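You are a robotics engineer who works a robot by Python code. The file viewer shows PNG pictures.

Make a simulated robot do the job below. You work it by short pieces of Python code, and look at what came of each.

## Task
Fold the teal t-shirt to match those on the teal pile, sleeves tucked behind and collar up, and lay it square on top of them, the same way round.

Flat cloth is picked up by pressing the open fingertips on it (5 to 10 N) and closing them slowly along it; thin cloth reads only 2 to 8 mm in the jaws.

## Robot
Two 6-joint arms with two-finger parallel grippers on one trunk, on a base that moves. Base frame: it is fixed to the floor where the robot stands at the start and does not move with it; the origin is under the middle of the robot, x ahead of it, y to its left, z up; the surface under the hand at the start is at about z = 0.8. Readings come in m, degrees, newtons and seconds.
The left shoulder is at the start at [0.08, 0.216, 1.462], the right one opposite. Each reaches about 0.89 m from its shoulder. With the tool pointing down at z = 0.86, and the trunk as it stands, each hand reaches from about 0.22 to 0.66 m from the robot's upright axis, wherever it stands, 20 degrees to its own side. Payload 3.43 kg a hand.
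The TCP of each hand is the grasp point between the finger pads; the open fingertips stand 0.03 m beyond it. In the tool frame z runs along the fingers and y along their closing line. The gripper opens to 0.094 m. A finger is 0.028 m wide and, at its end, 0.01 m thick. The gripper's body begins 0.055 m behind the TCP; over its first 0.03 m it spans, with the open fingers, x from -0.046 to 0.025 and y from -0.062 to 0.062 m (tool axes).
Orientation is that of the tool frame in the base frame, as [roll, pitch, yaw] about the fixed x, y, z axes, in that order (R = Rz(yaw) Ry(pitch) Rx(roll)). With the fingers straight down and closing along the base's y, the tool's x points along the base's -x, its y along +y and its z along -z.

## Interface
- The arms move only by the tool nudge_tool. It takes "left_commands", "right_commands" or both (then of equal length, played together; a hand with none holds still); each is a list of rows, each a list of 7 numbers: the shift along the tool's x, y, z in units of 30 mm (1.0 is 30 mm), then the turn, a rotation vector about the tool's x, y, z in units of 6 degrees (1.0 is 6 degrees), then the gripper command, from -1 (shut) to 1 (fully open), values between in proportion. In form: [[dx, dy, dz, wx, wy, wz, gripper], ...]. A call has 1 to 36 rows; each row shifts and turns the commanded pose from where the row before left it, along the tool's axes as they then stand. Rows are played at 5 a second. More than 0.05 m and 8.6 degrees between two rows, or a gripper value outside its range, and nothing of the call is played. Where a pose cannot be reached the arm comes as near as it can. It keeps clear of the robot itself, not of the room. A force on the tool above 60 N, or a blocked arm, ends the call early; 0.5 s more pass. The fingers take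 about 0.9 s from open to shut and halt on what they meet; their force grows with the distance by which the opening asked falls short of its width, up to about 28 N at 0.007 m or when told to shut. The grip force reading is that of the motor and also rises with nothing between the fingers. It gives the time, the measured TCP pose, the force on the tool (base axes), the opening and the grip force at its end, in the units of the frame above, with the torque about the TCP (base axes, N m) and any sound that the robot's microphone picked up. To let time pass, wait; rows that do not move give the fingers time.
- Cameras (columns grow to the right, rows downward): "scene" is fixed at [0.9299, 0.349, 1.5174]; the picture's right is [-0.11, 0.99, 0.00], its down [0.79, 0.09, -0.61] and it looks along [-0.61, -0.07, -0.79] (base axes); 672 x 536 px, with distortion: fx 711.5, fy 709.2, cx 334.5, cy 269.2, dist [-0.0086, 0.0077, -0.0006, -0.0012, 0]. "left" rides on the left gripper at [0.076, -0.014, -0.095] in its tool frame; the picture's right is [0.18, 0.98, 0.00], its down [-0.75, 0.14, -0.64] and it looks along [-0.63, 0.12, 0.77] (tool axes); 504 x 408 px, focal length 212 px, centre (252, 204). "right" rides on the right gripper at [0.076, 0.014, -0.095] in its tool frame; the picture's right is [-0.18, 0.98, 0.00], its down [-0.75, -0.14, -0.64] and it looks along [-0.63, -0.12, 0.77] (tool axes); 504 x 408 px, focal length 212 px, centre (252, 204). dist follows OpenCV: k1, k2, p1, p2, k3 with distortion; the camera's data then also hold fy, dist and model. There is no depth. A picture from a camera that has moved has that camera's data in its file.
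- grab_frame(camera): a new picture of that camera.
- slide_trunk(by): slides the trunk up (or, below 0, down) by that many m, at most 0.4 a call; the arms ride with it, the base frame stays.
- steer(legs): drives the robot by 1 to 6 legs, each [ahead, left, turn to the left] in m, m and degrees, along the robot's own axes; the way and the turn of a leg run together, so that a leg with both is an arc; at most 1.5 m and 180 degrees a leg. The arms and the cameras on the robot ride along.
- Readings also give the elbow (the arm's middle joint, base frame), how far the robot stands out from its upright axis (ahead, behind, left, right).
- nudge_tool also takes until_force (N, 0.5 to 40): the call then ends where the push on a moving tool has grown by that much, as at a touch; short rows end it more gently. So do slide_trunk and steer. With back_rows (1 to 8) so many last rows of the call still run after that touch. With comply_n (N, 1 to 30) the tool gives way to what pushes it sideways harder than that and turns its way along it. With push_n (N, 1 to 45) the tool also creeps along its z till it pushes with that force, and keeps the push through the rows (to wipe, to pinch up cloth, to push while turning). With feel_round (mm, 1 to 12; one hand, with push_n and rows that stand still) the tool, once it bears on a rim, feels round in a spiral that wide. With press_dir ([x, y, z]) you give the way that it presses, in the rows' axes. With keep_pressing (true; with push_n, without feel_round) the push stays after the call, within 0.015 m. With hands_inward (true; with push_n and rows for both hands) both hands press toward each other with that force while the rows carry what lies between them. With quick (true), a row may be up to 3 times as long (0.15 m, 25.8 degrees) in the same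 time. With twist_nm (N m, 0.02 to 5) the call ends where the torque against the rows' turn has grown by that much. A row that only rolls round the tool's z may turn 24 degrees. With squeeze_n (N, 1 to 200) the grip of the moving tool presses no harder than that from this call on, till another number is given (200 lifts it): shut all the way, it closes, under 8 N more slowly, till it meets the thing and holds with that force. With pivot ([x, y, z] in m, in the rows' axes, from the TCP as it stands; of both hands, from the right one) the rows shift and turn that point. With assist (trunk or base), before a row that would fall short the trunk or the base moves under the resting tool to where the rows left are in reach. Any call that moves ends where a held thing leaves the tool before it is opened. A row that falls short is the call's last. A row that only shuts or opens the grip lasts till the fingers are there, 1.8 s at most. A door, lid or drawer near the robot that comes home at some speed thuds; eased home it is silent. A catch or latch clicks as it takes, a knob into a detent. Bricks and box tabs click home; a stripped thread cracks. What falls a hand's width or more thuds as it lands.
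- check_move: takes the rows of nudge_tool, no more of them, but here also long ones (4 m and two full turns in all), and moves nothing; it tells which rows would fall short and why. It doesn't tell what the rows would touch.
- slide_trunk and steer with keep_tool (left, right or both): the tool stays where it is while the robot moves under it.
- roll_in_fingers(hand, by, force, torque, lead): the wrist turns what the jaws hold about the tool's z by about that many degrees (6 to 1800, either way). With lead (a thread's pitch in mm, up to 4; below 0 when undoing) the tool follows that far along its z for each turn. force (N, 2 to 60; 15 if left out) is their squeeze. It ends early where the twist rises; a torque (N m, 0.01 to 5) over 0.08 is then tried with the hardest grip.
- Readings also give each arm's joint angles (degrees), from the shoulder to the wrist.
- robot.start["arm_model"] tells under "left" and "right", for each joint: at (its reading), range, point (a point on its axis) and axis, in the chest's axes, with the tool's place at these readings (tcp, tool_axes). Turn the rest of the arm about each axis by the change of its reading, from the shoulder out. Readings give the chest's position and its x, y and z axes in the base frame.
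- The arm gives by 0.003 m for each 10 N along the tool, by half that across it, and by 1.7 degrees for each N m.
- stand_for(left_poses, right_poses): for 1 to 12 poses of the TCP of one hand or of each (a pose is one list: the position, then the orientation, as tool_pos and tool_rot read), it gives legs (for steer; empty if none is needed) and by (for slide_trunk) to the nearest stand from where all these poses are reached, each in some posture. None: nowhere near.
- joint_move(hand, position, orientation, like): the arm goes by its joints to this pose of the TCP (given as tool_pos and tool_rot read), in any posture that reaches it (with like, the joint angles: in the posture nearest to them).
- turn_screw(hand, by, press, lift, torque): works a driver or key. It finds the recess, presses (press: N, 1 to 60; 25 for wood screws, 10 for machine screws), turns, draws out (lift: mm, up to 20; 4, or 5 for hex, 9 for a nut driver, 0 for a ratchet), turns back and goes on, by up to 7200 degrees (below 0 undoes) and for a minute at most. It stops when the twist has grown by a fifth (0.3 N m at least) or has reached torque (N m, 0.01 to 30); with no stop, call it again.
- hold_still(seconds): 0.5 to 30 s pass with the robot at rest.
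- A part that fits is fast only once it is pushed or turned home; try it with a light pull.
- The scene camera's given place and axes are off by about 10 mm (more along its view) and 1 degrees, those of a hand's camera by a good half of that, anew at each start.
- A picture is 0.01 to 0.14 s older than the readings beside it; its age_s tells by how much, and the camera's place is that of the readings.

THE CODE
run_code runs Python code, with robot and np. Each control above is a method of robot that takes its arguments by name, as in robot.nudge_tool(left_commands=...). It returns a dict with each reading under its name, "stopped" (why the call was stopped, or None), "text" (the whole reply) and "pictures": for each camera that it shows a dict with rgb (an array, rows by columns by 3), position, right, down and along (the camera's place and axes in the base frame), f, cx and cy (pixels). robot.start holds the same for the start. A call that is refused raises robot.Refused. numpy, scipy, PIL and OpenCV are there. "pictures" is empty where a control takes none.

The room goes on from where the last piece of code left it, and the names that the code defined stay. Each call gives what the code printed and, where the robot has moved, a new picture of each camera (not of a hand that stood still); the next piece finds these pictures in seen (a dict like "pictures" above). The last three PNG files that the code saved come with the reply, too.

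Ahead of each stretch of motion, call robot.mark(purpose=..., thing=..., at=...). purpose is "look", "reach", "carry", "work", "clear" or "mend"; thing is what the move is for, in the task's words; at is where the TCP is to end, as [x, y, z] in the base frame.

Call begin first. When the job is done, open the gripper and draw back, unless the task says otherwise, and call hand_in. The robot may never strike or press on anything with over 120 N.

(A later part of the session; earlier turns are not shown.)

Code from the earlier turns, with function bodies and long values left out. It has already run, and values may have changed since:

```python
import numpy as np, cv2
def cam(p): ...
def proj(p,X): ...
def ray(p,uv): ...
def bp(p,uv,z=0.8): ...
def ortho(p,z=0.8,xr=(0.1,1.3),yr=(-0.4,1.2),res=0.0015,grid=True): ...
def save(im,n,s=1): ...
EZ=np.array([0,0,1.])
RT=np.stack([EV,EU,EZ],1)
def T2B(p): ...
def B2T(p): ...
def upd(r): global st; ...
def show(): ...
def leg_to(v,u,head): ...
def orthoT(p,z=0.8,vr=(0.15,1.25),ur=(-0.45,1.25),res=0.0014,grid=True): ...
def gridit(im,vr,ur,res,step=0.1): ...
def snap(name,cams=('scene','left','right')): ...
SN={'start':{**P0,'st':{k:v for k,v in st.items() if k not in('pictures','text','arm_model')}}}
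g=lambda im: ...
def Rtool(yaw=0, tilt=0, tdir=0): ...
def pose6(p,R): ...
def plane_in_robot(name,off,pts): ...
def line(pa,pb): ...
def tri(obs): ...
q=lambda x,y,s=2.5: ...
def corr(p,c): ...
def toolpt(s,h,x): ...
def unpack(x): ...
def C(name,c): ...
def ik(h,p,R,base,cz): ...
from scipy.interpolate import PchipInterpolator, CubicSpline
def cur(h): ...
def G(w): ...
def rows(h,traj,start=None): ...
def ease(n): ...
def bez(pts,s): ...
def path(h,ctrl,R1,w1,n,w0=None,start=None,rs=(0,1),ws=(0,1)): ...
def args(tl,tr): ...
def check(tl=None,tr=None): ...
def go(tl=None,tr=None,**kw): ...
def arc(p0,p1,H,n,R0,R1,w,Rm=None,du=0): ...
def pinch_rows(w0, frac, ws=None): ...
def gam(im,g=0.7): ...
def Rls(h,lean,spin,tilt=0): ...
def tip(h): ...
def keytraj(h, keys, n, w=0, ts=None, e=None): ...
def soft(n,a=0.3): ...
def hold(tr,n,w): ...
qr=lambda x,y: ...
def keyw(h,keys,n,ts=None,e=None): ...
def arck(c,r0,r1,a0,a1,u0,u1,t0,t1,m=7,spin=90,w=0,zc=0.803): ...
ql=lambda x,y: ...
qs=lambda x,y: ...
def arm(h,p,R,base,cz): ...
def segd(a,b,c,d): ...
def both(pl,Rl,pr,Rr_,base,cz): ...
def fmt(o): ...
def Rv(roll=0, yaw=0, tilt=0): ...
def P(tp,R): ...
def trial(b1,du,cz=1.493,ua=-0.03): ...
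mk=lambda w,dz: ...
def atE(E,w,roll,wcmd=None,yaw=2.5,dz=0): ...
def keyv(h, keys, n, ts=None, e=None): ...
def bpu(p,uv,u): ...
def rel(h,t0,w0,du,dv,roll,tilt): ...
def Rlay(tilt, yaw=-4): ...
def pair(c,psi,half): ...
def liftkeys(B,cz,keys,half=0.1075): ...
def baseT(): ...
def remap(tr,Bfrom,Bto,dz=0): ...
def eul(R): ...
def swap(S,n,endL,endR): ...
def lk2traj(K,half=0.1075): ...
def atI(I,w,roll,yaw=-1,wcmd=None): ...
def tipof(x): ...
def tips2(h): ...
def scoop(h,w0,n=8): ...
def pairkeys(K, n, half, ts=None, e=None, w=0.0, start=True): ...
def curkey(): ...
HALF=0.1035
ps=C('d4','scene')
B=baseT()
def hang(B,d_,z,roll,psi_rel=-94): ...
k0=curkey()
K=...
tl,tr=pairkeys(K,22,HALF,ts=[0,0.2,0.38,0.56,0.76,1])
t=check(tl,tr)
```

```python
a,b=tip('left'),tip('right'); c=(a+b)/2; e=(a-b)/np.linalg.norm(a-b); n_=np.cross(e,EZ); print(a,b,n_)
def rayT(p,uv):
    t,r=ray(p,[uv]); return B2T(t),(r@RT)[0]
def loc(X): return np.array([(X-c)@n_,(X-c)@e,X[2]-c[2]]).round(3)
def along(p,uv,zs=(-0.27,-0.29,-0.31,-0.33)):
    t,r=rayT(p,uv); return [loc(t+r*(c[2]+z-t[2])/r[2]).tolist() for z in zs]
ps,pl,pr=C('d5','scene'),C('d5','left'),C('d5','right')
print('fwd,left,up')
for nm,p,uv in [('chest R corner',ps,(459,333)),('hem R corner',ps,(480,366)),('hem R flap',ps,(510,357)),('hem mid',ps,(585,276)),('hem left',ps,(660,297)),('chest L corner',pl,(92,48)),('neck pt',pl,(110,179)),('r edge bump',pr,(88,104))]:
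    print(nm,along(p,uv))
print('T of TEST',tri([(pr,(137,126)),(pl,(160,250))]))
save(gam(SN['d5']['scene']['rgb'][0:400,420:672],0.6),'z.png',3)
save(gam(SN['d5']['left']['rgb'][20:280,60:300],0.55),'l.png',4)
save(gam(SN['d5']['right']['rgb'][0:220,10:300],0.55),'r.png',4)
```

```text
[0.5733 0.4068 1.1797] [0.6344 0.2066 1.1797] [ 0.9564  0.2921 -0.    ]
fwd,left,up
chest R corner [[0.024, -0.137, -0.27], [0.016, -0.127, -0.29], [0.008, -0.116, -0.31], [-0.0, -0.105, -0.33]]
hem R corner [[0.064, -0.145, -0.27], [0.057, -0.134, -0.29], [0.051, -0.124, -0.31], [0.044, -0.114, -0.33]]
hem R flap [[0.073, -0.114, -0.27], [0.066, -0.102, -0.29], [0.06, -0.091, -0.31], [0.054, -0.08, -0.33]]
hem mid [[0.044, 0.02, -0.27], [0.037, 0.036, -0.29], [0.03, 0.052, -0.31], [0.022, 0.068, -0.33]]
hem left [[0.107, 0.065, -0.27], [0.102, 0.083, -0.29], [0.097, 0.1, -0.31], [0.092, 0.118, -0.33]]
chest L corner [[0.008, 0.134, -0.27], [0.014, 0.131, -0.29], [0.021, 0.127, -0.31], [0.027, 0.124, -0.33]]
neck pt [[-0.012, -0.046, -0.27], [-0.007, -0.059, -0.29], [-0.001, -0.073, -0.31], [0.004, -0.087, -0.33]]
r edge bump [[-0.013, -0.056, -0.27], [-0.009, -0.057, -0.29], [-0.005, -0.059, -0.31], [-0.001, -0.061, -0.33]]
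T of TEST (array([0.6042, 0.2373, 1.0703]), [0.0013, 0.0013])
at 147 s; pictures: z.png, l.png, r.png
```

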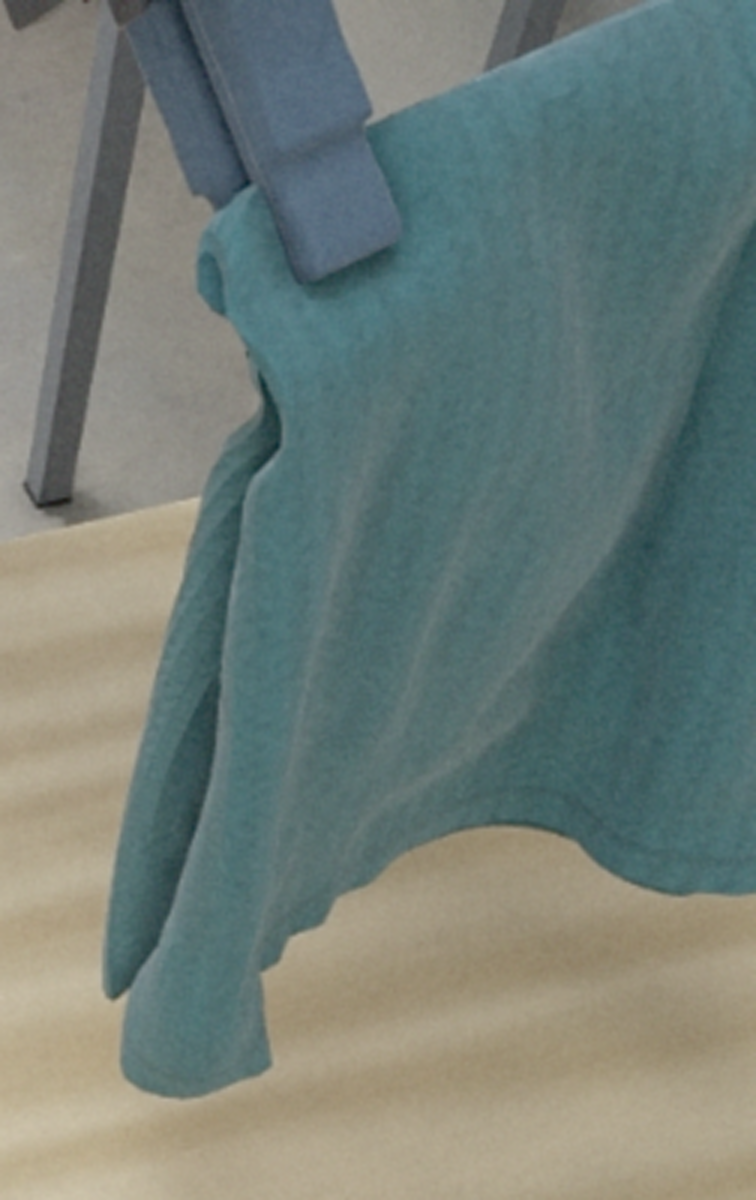

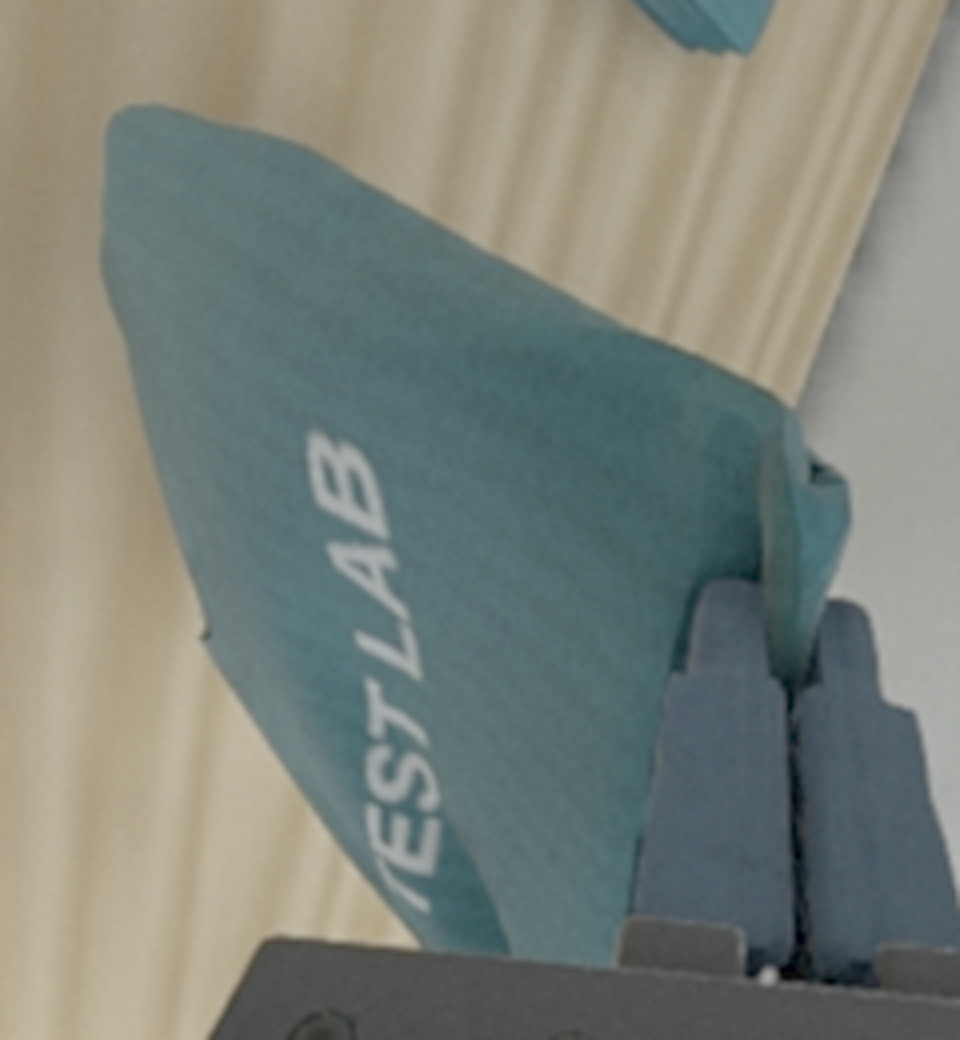

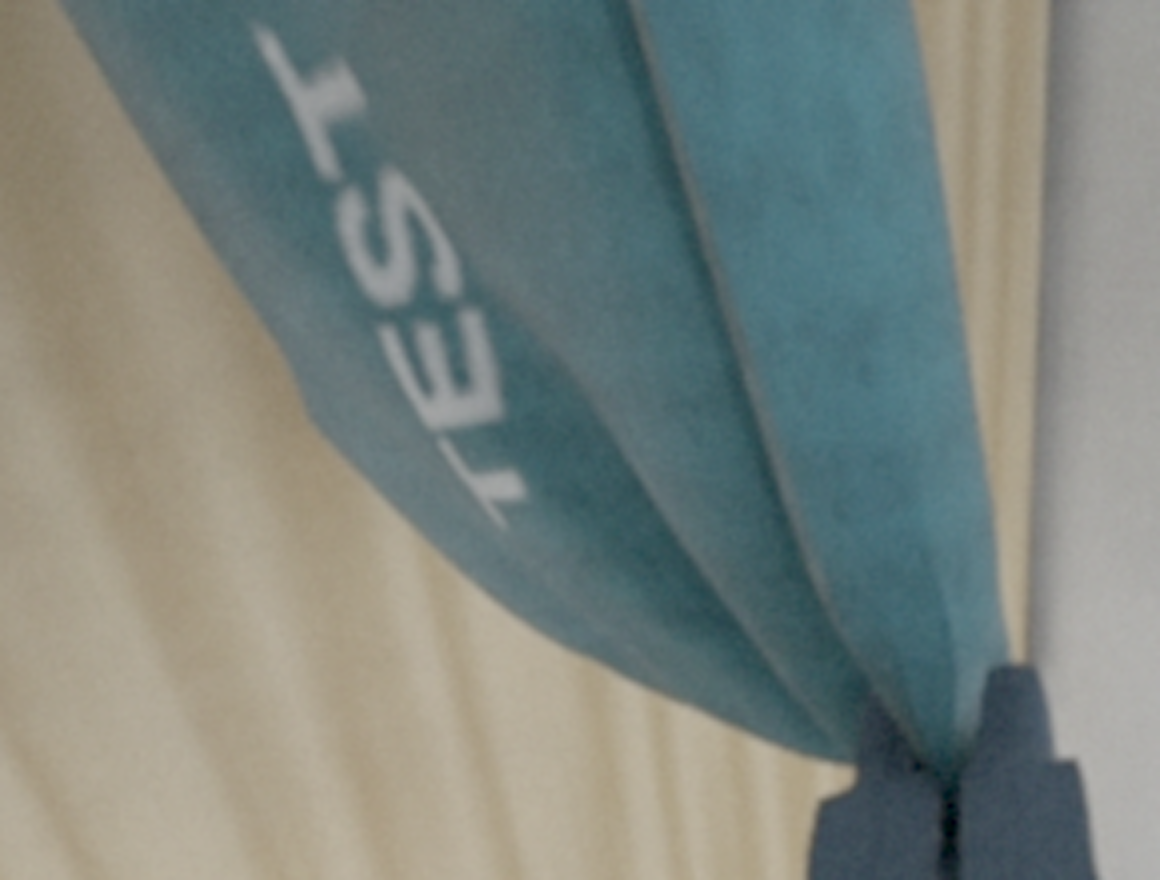

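```python
leg=leg_to(0.058,0.722,23.9); print(leg)
r=upd(robot.steer(legs=[leg])); show(); print(r['text'][-300:])
d=snap('e0')
print(tip('left'),tip('right'),np.round(curkey(),4))
save(gam(d['left']['rgb']),'l.png',2)
save(gam(d['right']['rgb']),'r.png',2)
```

```text
[0.002830623681303454, 0.5916035825329096, -20.300000000000008]
left T [0.518  0.8211 1.2003] z [ 0.74 -0.05 -0.67] y [ 0.66 -0.05  0.75] F [1.7, 0.1, -1.8] w 0.007 gf 22.1 q [-24.6, -0.9, 0.0, 145.6, -15.6, -97.9, -77.8] elb [0.171 0.923 1.099]
right T [0.5056 0.6124 1.1995] z [ 0.74 -0.05 -0.67] y [ 0.67 -0.05  0.74] F [-1.8, 0.6, -0.5] w 0.008 gf 27.0 q [-29.3, -1.0, 0.0, 145.9, -24.1, -100.9, 108.8] elb [0.168 0.52  1.099]
base T [0.0633 0.7203] 23.4 chest [0.062  0.7189 1.4621] [-0.794, 0.046] out [0.49, 0.38, 0.35, 0.35] t 152.1
8.8]
right_elbow: [-0.057, 0.543, 1.099]
trunk travel left (down, up): [-0.794, 0.046]
robot x, y, heading: [-0.234, 0.6842, 23.4]
stands out: [0.49, 0.38, 0.35, 0.35]
chest position: [-0.2346, 0.6824, 1.4621]
chest axes: [[0.9159, 0.4015, -0.0002], [-0.4015, 0.9158, 0.0014], [0.0007, -0.0012, 1.0]]
[0.5403 0.8195 1.1803] [0.5277 0.611  1.1793] [  0.534    0.7153   1.1798 -93.4494  48.05     0.      -0.3      0.1044]
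at 152 s; pictures: scene, right, left, l.png, r.png
```

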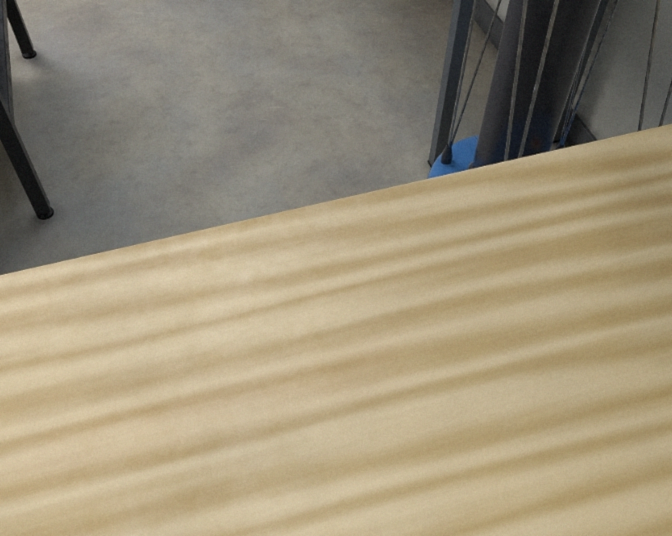

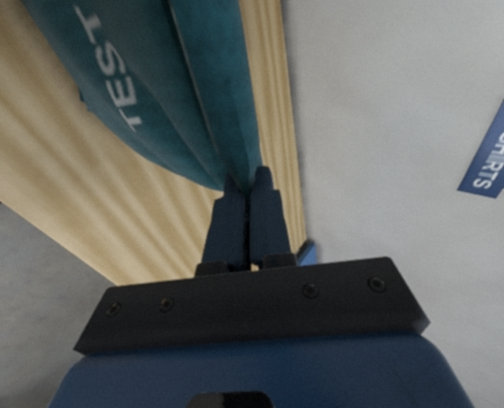

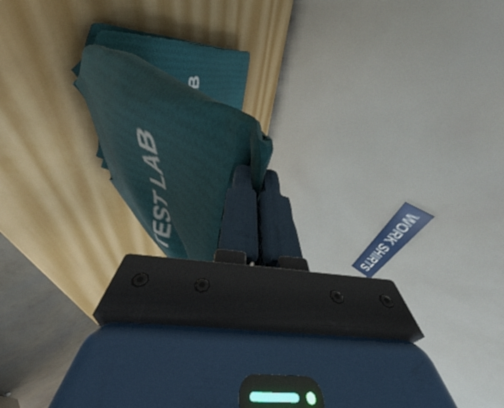

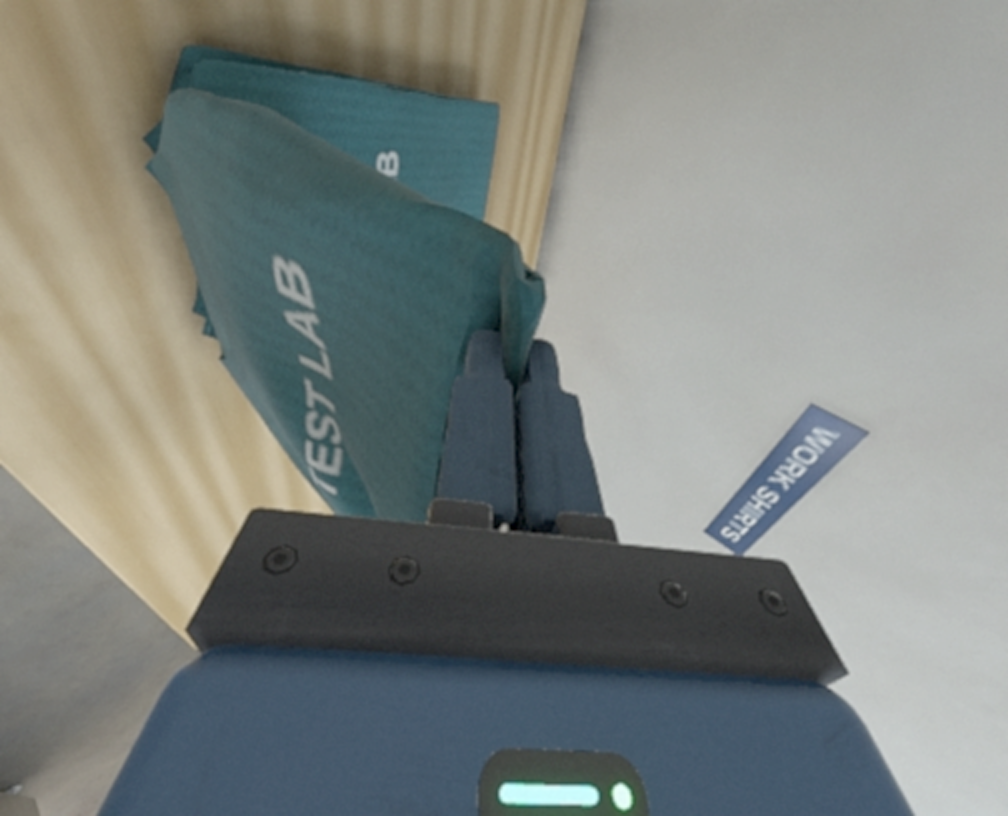

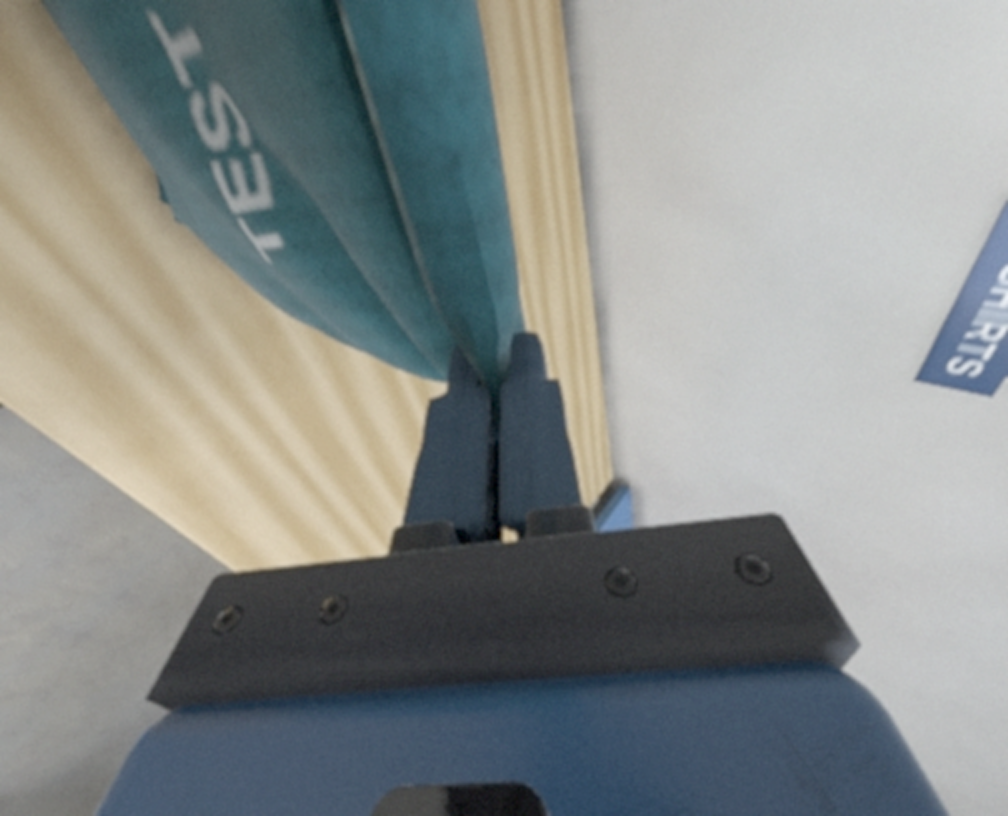

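```python
pl=C('e0','left')
for nm,uv in [('far L',q(498,102,2)),('shoulder L top',q(197,60,2)),('shoulder L low',q(185,47,2)),('neck L a',q(147,167,2)),('neck L b',q(144,139,2)),('neck R a',q(203,334,2)),('neck R b',q(194,309,2))]:
    print(nm,[B2T(bp(pl,[uv],z)[0]).round(3).tolist() for z in (0.815,0.85)])
k=dict(z=0.85,vr=(0.42,1.0),ur=(0.5,0.98),res=0.0008)
ims=[gam(orthoT(C(n,c),**k)) for n,c in [('e0','left'),('c1','right'),('c1','left'),('c2','right')]]
save(np.hstack(ims[:2]),'o1.png'); save(np.hstack(ims[2:]),'o2.png')
```

```text
far L [[0.935, 0.83, 0.815], [0.895, 0.837, 0.85]]
shoulder L top [[0.596, 0.856, 0.815], [0.584, 0.86, 0.85]]
shoulder L low [[0.591, 0.863, 0.815], [0.579, 0.867, 0.85]]
neck L a [[0.54, 0.789, 0.815], [0.532, 0.799, 0.85]]
neck L b [[0.545, 0.807, 0.815], [0.537, 0.815, 0.85]]
neck R a [[0.534, 0.64, 0.815], [0.526, 0.662, 0.85]]
neck R b [[0.534, 0.668, 0.815], [0.527, 0.687, 0.85]]
at 152 s; pictures: o1.png, o2.png
```

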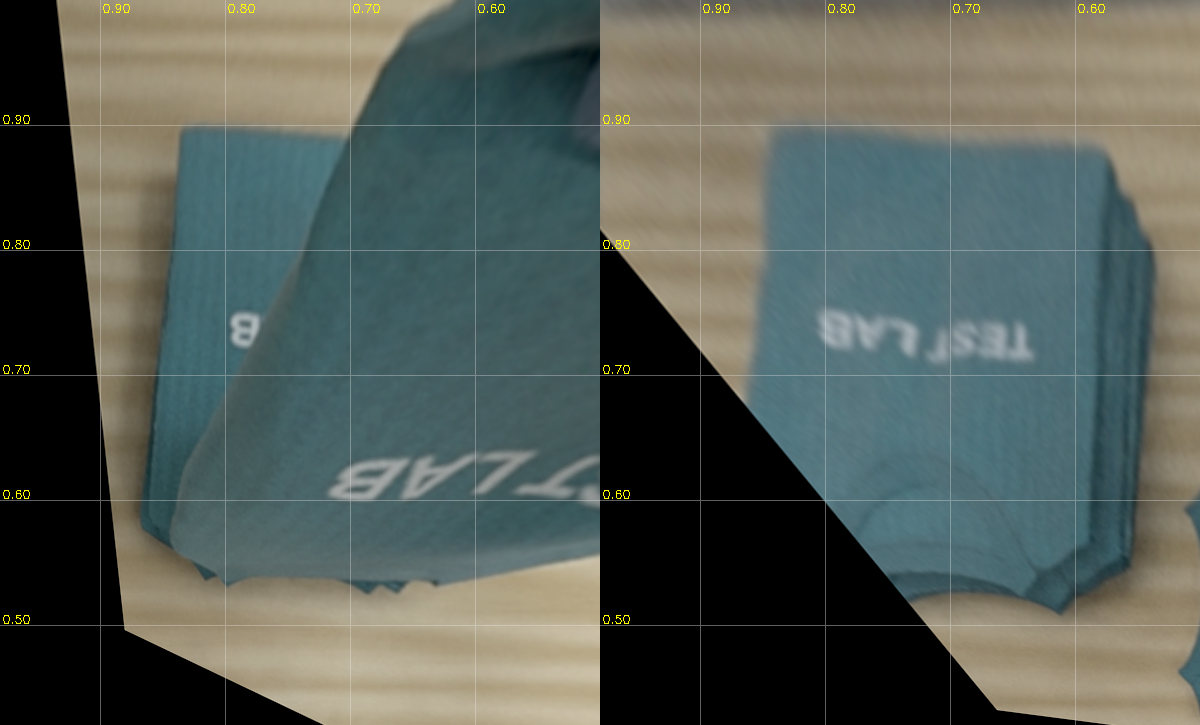

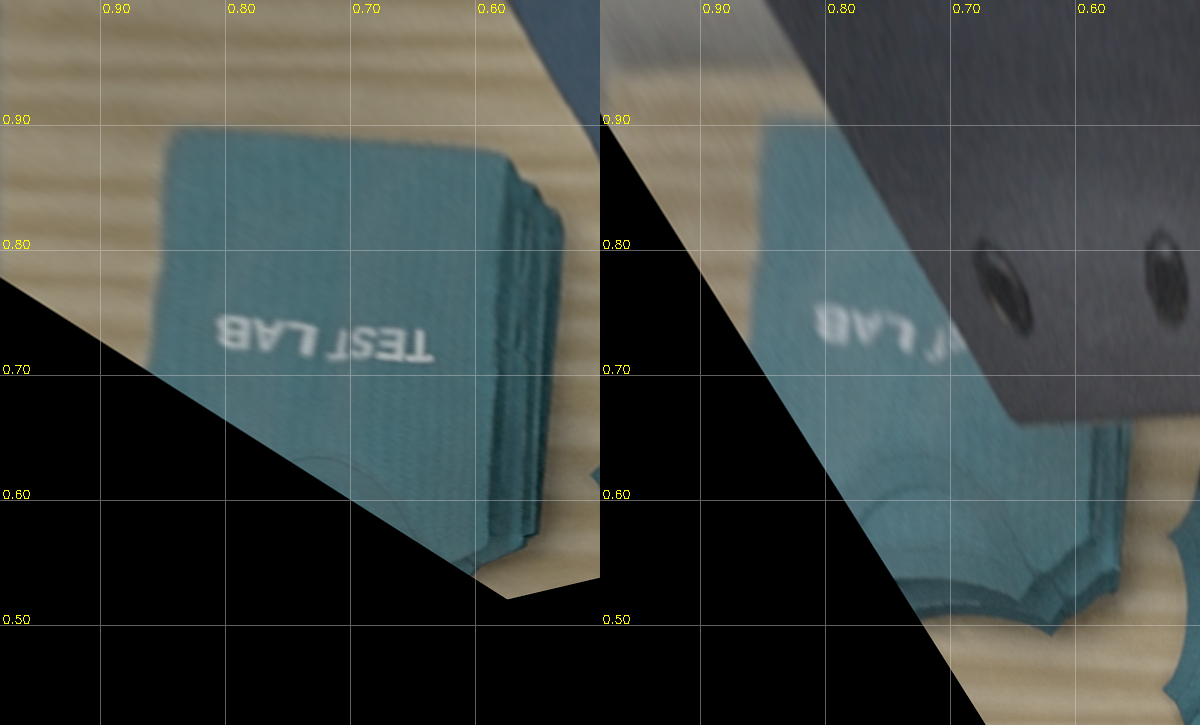

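```python
def uax(v): return 0.7225-0.056*(v-0.5745)
def lk(v,z,roll,psi=-93.4,du=0): return [v,uax(v)+du,z,psi,roll,0,0,0.1044]
k0=curkey(); B=baseT()
K=[k0,lk(0.492,1.148,43,du=-0.004),lk(0.474,1.113,38),lk(0.53,1.103,36),lk(0.63,1.10,34),lk(0.695,1.062,30)]
ts=[0,0.16,0.32,0.5,0.76,1]
tl,tr=pairkeys(K,20,HALF,ts=ts)
for a,b in list(zip(tl,tr))[1::2]: print(fmt(both(a[0],a[1],b[0],b[1],B,1.462)))
print('after the base has come up',fmt(both(tl[-1][0],tl[-1][1],tr[-1][0],tr[-1][1],(0.2,0.715,-0.5),1.462)))
for v,z,ro in [(0.765,1.01,22),(0.80,0.96,14),(0.843,0.872,0),(0.89,0.875,12)]:
    a,b=pairkeys([lk(v,z,ro),lk(v,z,ro)],1,HALF); print(v,z,ro,fmt(both(a[0][0],a[0][1],b[0][0],b[0][1],(0.2,0.715,-0.5),1.462)))
t=check(tl,tr)
```

```text
clr 0.050 | q1 -26 q2 -4 q4 148 q6 99 D 0.264 elz 1.10 | q1 -32 q2 -4 q4 147 q6 102 D 0.266 elz 1.10
clr 0.050 | q1 -27 q2 -8 q4 149 q6 100 D 0.259 elz 1.10 | q1 -35 q2 -7 q4 148 q6 103 D 0.264 elz 1.10
clr 0.050 | q1 -26 q2 -11 q4 148 q6 99 D 0.265 elz 1.10 | q1 -36 q2 -10 q4 146 q6 103 D 0.272 elz 1.10
clr 0.050 | q1 -25 q2 -10 q4 145 q6 99 D 0.280 elz 1.10 | q1 -34 q2 -9 q4 143 q6 103 D 0.287 elz 1.10
clr 0.050 | q1 -21 q2 -3 q4 137 q6 99 D 0.320 elz 1.10 | q1 -28 q2 -3 q4 137 q6 102 D 0.323 elz 1.10
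clr 0.050 | q1 -18 q2 4 q4 129 q6 99 D 0.360 elz 1.10 | q1 -23 q2 4 q4 129 q6 101 D 0.360 elz 1.10
clr 0.050 | q1 -16 q2 10 q4 121 q6 98 D 0.402 elz 1.11 | q1 -20 q2 10 q4 121 q6 99 D 0.399 elz 1.11
clr 0.050 | q1 -15 q2 15 q4 113 q6 96 D 0.436 elz 1.12 | q1 -18 q2 14 q4 114 q6 97 D 0.432 elz 1.12
clr 0.050 | q1 -14 q2 18 q4 106 q6 93 D 0.468 elz 1.13 | q1 -16 q2 17 q4 108 q6 95 D 0.463 elz 1.13
clr 0.050 | q1 -13 q2 20 q4 100 q6 91 D 0.493 elz 1.14 | q1 -15 q2 19 q4 102 q6 92 D 0.487 elz 1.13
after the base has come up clr 0.050 | q1 -18 q2 1 q4 126 q6 98 D 0.375 elz 1.10 | q1 -23 q2 1 q4 127 q6 100 D 0.373 elz 1.10
0.765 1.01 22 clr 0.050 | q1 -15 q2 13 q4 104 q6 95 D 0.477 elz 1.12 | q1 -17 q2 12 q4 106 q6 96 D 0.471 elz 1.12
0.8 0.96 14 clr 0.050 | q1 -13 q2 21 q4 85 q6 92 D 0.554 elz 1.14 | q1 -14 q2 20 q4 87 q6 93 D 0.546 elz 1.13
0.843 0.872 0 clr 0.050 | q1 -11 q2 47 q4 25 q6 72 D 0.680 elz 1.24 | q1 -11 q2 41 q4 35 q6 77 D 0.670 elz 1.22
0.89 0.875 12 clr 0.050 | q1 -11 q2 46 q4 26 q6 60 D 0.679 elz 1.24 | q1 -11 q2 41 q4 36 q6 65 D 0.670 elz 1.21
left_commands 20 max step 0.024 m 1.9 deg
right_commands 20 max step 0.024 m 1.9 deg
left hand would fall short: row 2, 3 (row 2: joint 3 at its end (1 is at the shoulder); short by 0.006 m and 0.0 degrees; another posture of the arm reaches the last pose; with assist the robot looks for a place from which the rows are in reach)
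right hand would fall short: row 2 (row 2: joint 3 at its end (1 is at the shoulder); short by 0.007 m and 1.0 degrees; another posture of the arm reaches the last pose; with assist the robot looks for a place from which the rows are in reach)
at 153 s; pictures: scene
```

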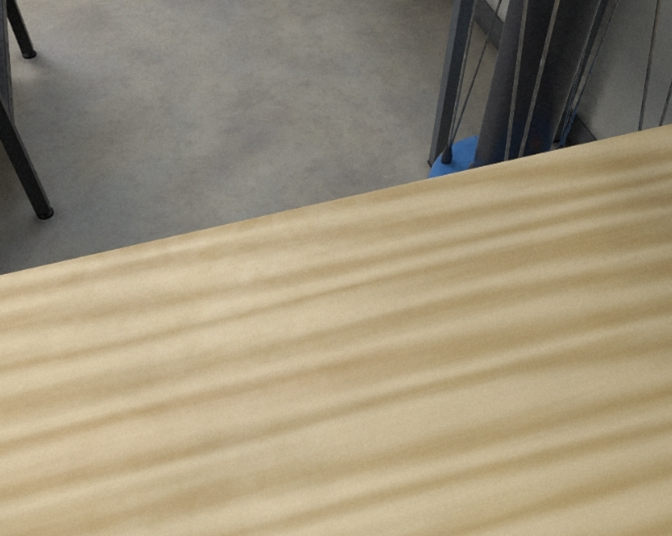

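```python
K=[k0,lk(0.497,1.15,37,du=-0.004),lk(0.474,1.113,30),lk(0.53,1.103,29),lk(0.63,1.10,28),lk(0.695,1.062,24)]
tl,tr=pairkeys(K,20,HALF,ts=ts)
for a,b in list(zip(tl,tr))[0:8]: print(fmt(both(a[0],a[1],b[0],b[1],B,1.462)))
print('after the base has come up',fmt(both(tl[-1][0],tl[-1][1],tr[-1][0],tr[-1][1],(0.2,0.715,-0.5),1.462)))
t=check(tl,tr)
if 'every row' in t:
    r=go(tl,tr); show()
    d=snap('e1')
    save(gam(d['left']['rgb']),'l.png',2)
    save(gam(d['right']['rgb']),'r.png',2)
    k=dict(z=0.86,vr=(0.42,1.0),ur=(0.5,0.98),res=0.0008)
    save(np.hstack([gam(orthoT(C('e1',c),**k)) for c in ('left','right')]),'o1.png')
```

```text
clr 0.050 | q1 -25 q2 -1 q4 146 q6 102 D 0.272 elz 1.10 | q1 -30 q2 -1 q4 146 q6 104 D 0.271 elz 1.10
clr 0.050 | q1 -25 q2 -1 q4 147 q6 105 D 0.270 elz 1.10 | q1 -30 q2 -1 q4 147 q6 107 D 0.270 elz 1.10
clr 0.050 | q1 -25 q2 -1 q4 147 q6 107 D 0.269 elz 1.10 | q1 -31 q2 -1 q4 146 q6 109 D 0.271 elz 1.10
clr 0.050 | q1 -24 q2 -2 q4 147 q6 109 D 0.269 elz 1.10 | q1 -31 q2 -1 q4 146 q6 112 D 0.272 elz 1.10
clr 0.050 | q1 -24 q2 -3 q4 146 q6 111 D 0.271 elz 1.10 | q1 -32 q2 -2 q4 146 q6 113 D 0.276 elz 1.10
clr 0.050 | q1 -24 q2 -4 q4 146 q6 111 D 0.275 elz 1.10 | q1 -32 q2 -3 q4 145 q6 113 D 0.280 elz 1.10
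clr 0.050 | q1 -23 q2 -5 q4 145 q6 111 D 0.279 elz 1.10 | q1 -32 q2 -4 q4 144 q6 113 D 0.285 elz 1.10
clr 0.050 | q1 -22 q2 -4 q4 143 q6 110 D 0.291 elz 1.10 | q1 -30 q2 -3 q4 142 q6 112 D 0.295 elz 1.10
after the base has come up clr 0.050 | q1 -17 q2 5 q4 124 q6 106 D 0.388 elz 1.10 | q1 -21 q2 5 q4 124 q6 107 D 0.385 elz 1.10
left_commands 20 max step 0.024 m 2.9 deg
right_commands 20 max step 0.024 m 2.9 deg
every row is in reach
left T [0.689  0.8222 1.0894] z [ 0.41 -0.03 -0.91] y [ 0.91 -0.05  0.41] F [0.0, 1.3, -0.8] w 0.0067 gf 21.5 q [-13.0, 24.3, 0.0, 96.3, -3.9, -96.8, -81.3] elb [0.321 0.895 1.147]
right T [0.6767 0.6136 1.0892] z [ 0.41 -0.02 -0.91] y [ 0.91 -0.05  0.41] F [-1.8, 0.6, -1.8] w 0.0077 gf 25.8 q [-14.3, 23.0, 0.0, 98.5, -7.0, -98.3, 105.1] elb [0.311 0.548 1.143]
base T [0.0633 0.7206] 23.4 chest [0.0626 0.721  1.4621] [-0.794, 0.046] out [0.65, 0.38, 0.35, 0.35] t 158.4
at 158 s; pictures: scene, right, left, l.png, r.png, o1.png
```

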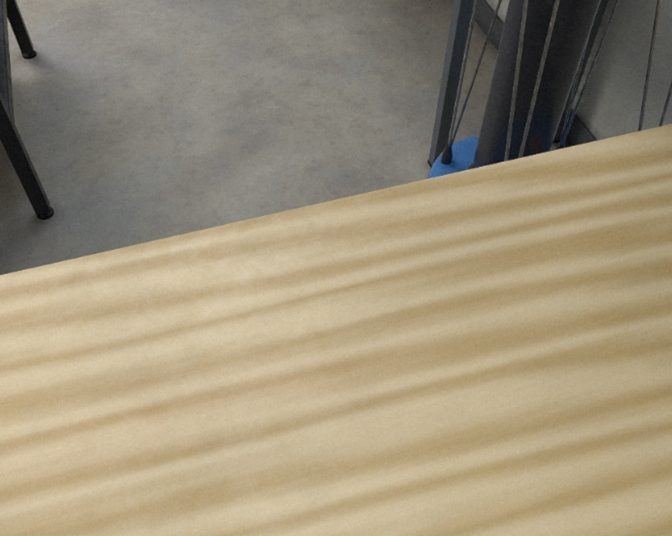

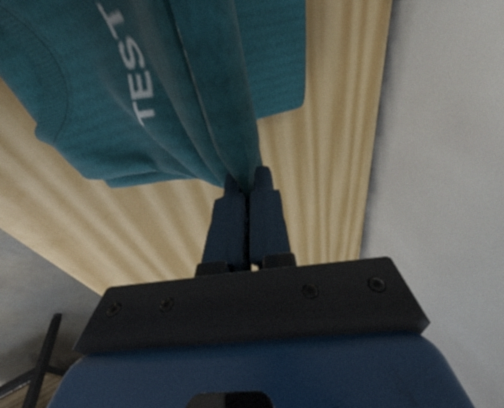

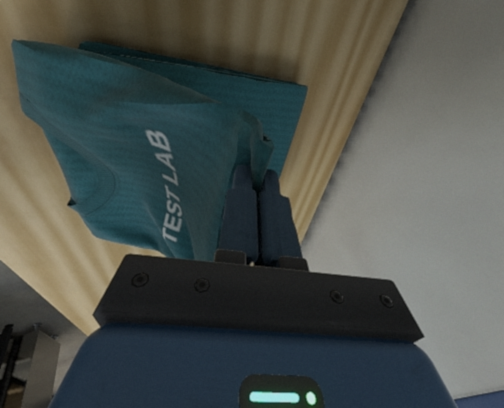

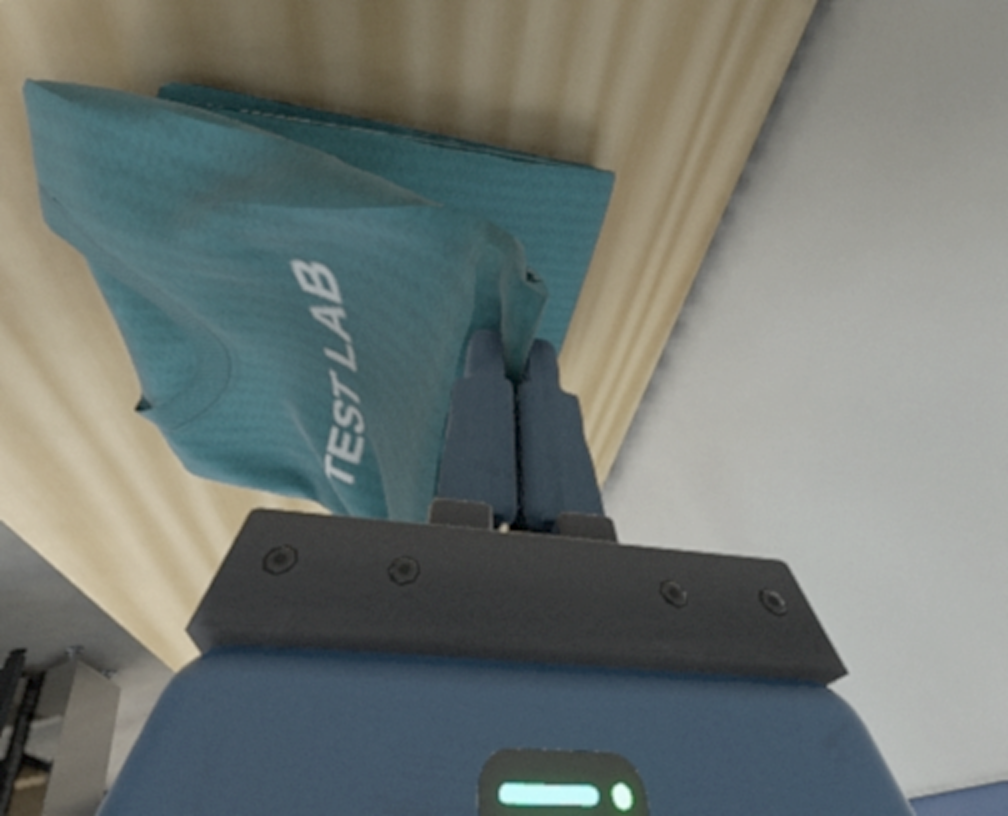

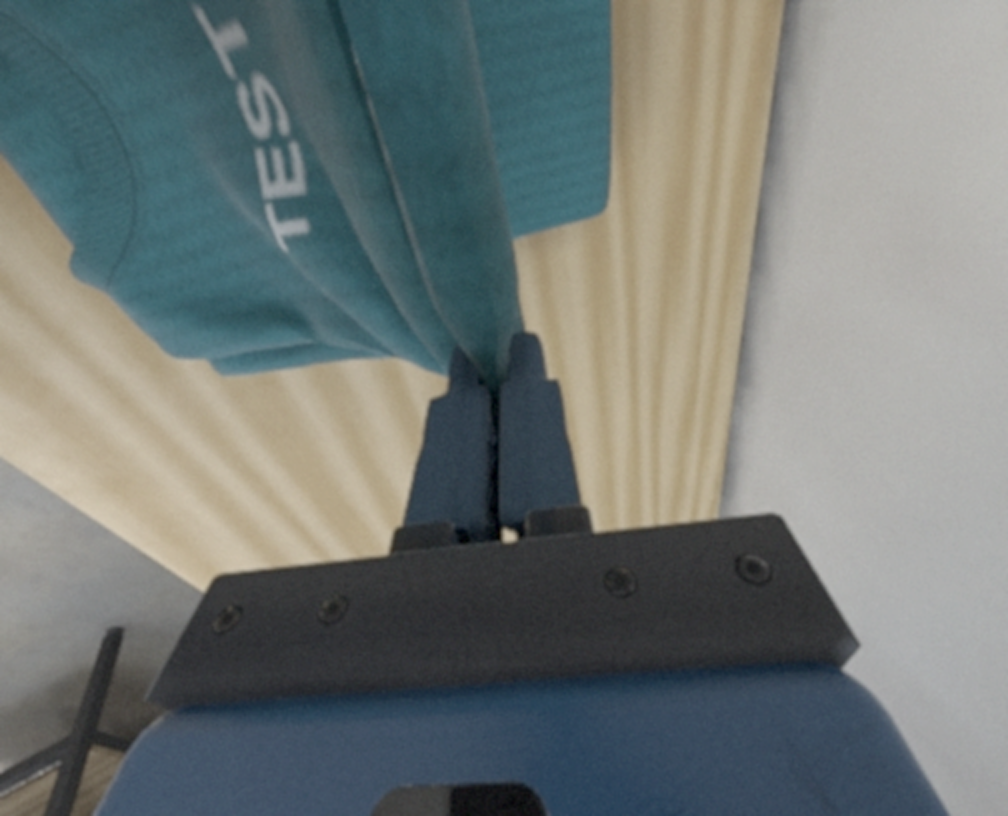

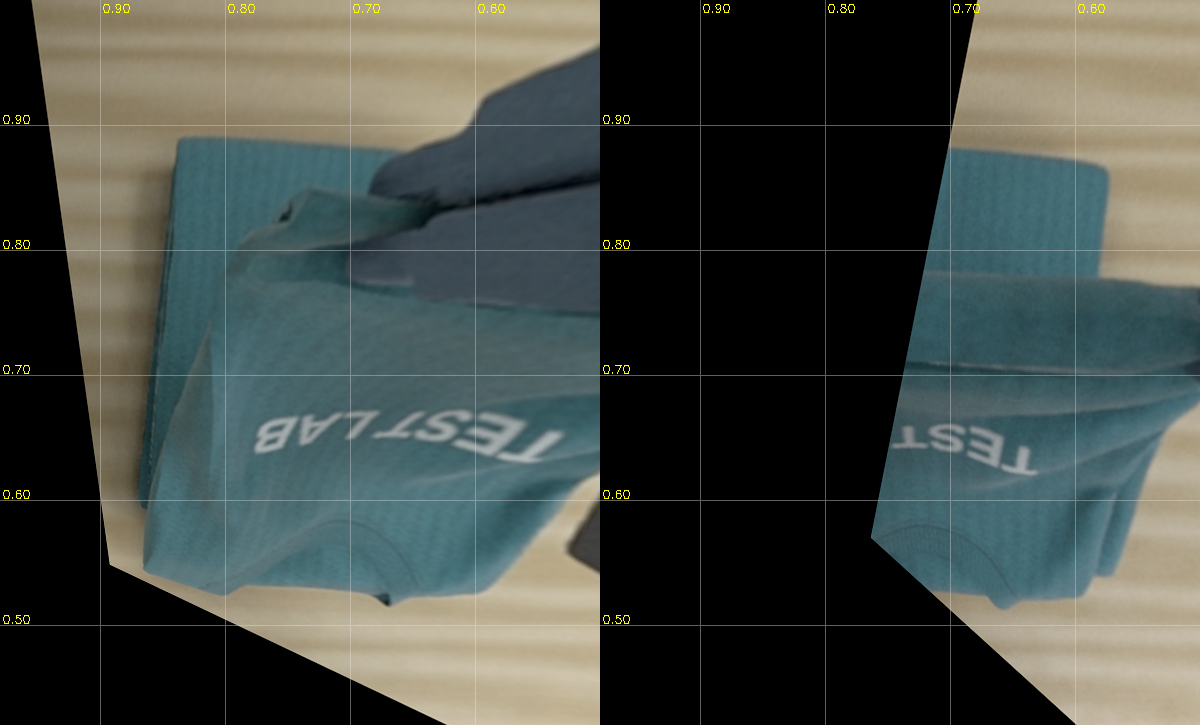

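```python
pl,pr=C('e1','left'),C('e1','right')
save(gam(SN['e1']['left']['rgb'][100:260,50:210],0.55),'l.png',6)
save(gam(SN['e1']['right']['rgb'][0:200,0:200],0.55),'r.png',5)
for nm,a,b in [('T1 foot',q(355,484,2),q(311,238,2)),('T2 foot',q(366,392,2),q(247,33,2)),('collar apex',q(231,362,2),q(128,150,2)),('neck R',q(146,402,2),q(72,262,2)),('shoulder R',q(189,472,2),q(172,355,2))]:
    print(nm,tri([(pl,a),(pr,b)]))
print(tip('left'),tip('right'))
```

```text
T1 foot (array([0.6484, 0.6537, 0.9633]), [0.0025, 0.0025])
T2 foot (array([0.6634, 0.7239, 0.9476]), [0.0037, 0.0037])
collar apex (array([0.5819, 0.7031, 0.8644]), [0.003, 0.003])
neck R (array([0.5146, 0.6629, 0.8453]), [0.0035, 0.0035])
shoulder R (array([0.5259, 0.5969, 0.862 ]), [0.0011, 0.0011])
[0.7011 0.8214 1.062 ] [0.6889 0.6129 1.0618]
at 158 s; pictures: l.png, r.png
```

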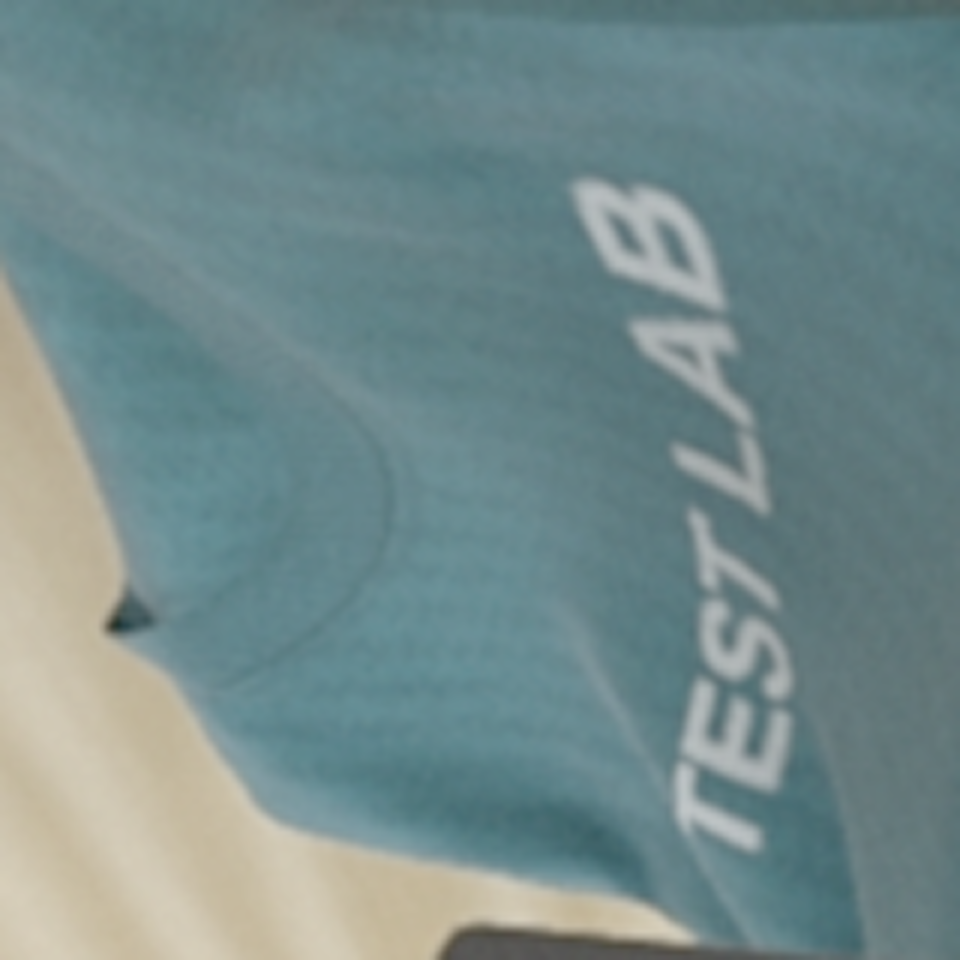

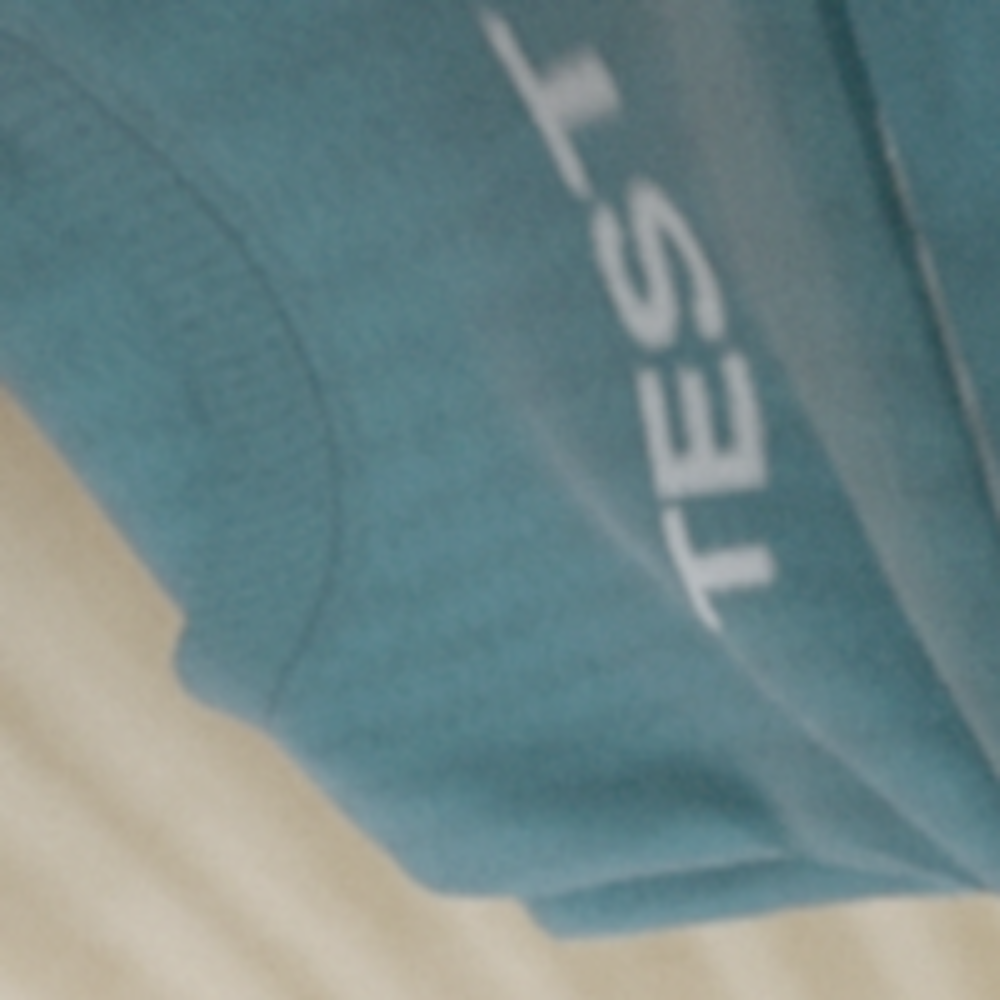

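```python
r=upd(robot.steer(legs=[[0.042,-0.002,0.0]])); show()
d=snap('e2')
save(gam(d['left']['rgb']),'l.png',2)
save(gam(d['right']['rgb']),'r.png',2)
k=dict(z=0.86,vr=(0.42,1.0),ur=(0.5,0.98),res=0.0008)
save(np.hstack([gam(orthoT(C('e2',c),**k)) for c in ('left','right')]),'o1.png')
print(np.round(curkey(),4))
```

```text
left T [0.7326 0.8198 1.0884] z [ 0.41 -0.03 -0.91] y [ 0.91 -0.05  0.41] F [1.2, -0.1, -2.5] w 0.0067 gf 21.4 q [-13.0, 24.3, 0.0, 96.3, -3.9, -96.8, -81.3] elb [0.363 0.893 1.147]
right T [0.7203 0.6113 1.0882] z [ 0.4  -0.02 -0.91] y [ 0.91 -0.06  0.41] F [-1.3, -0.1, -1.8] w 0.0077 gf 26.1 q [-14.3, 23.0, 0.0, 98.4, -7.0, -98.3, 105.1] elb [0.353 0.546 1.143]
base T [0.107  0.7164] 23.8 chest [0.1066 0.7186 1.462 ] [-0.794, 0.046] out [0.65, 0.37, 0.35, 0.35] t 160.1
[  0.7386   0.7148   1.0609 -93.3956  23.95     0.2     -0.1      0.1044]
at 160 s; pictures: scene, right, left, l.png, r.png, o1.png
```

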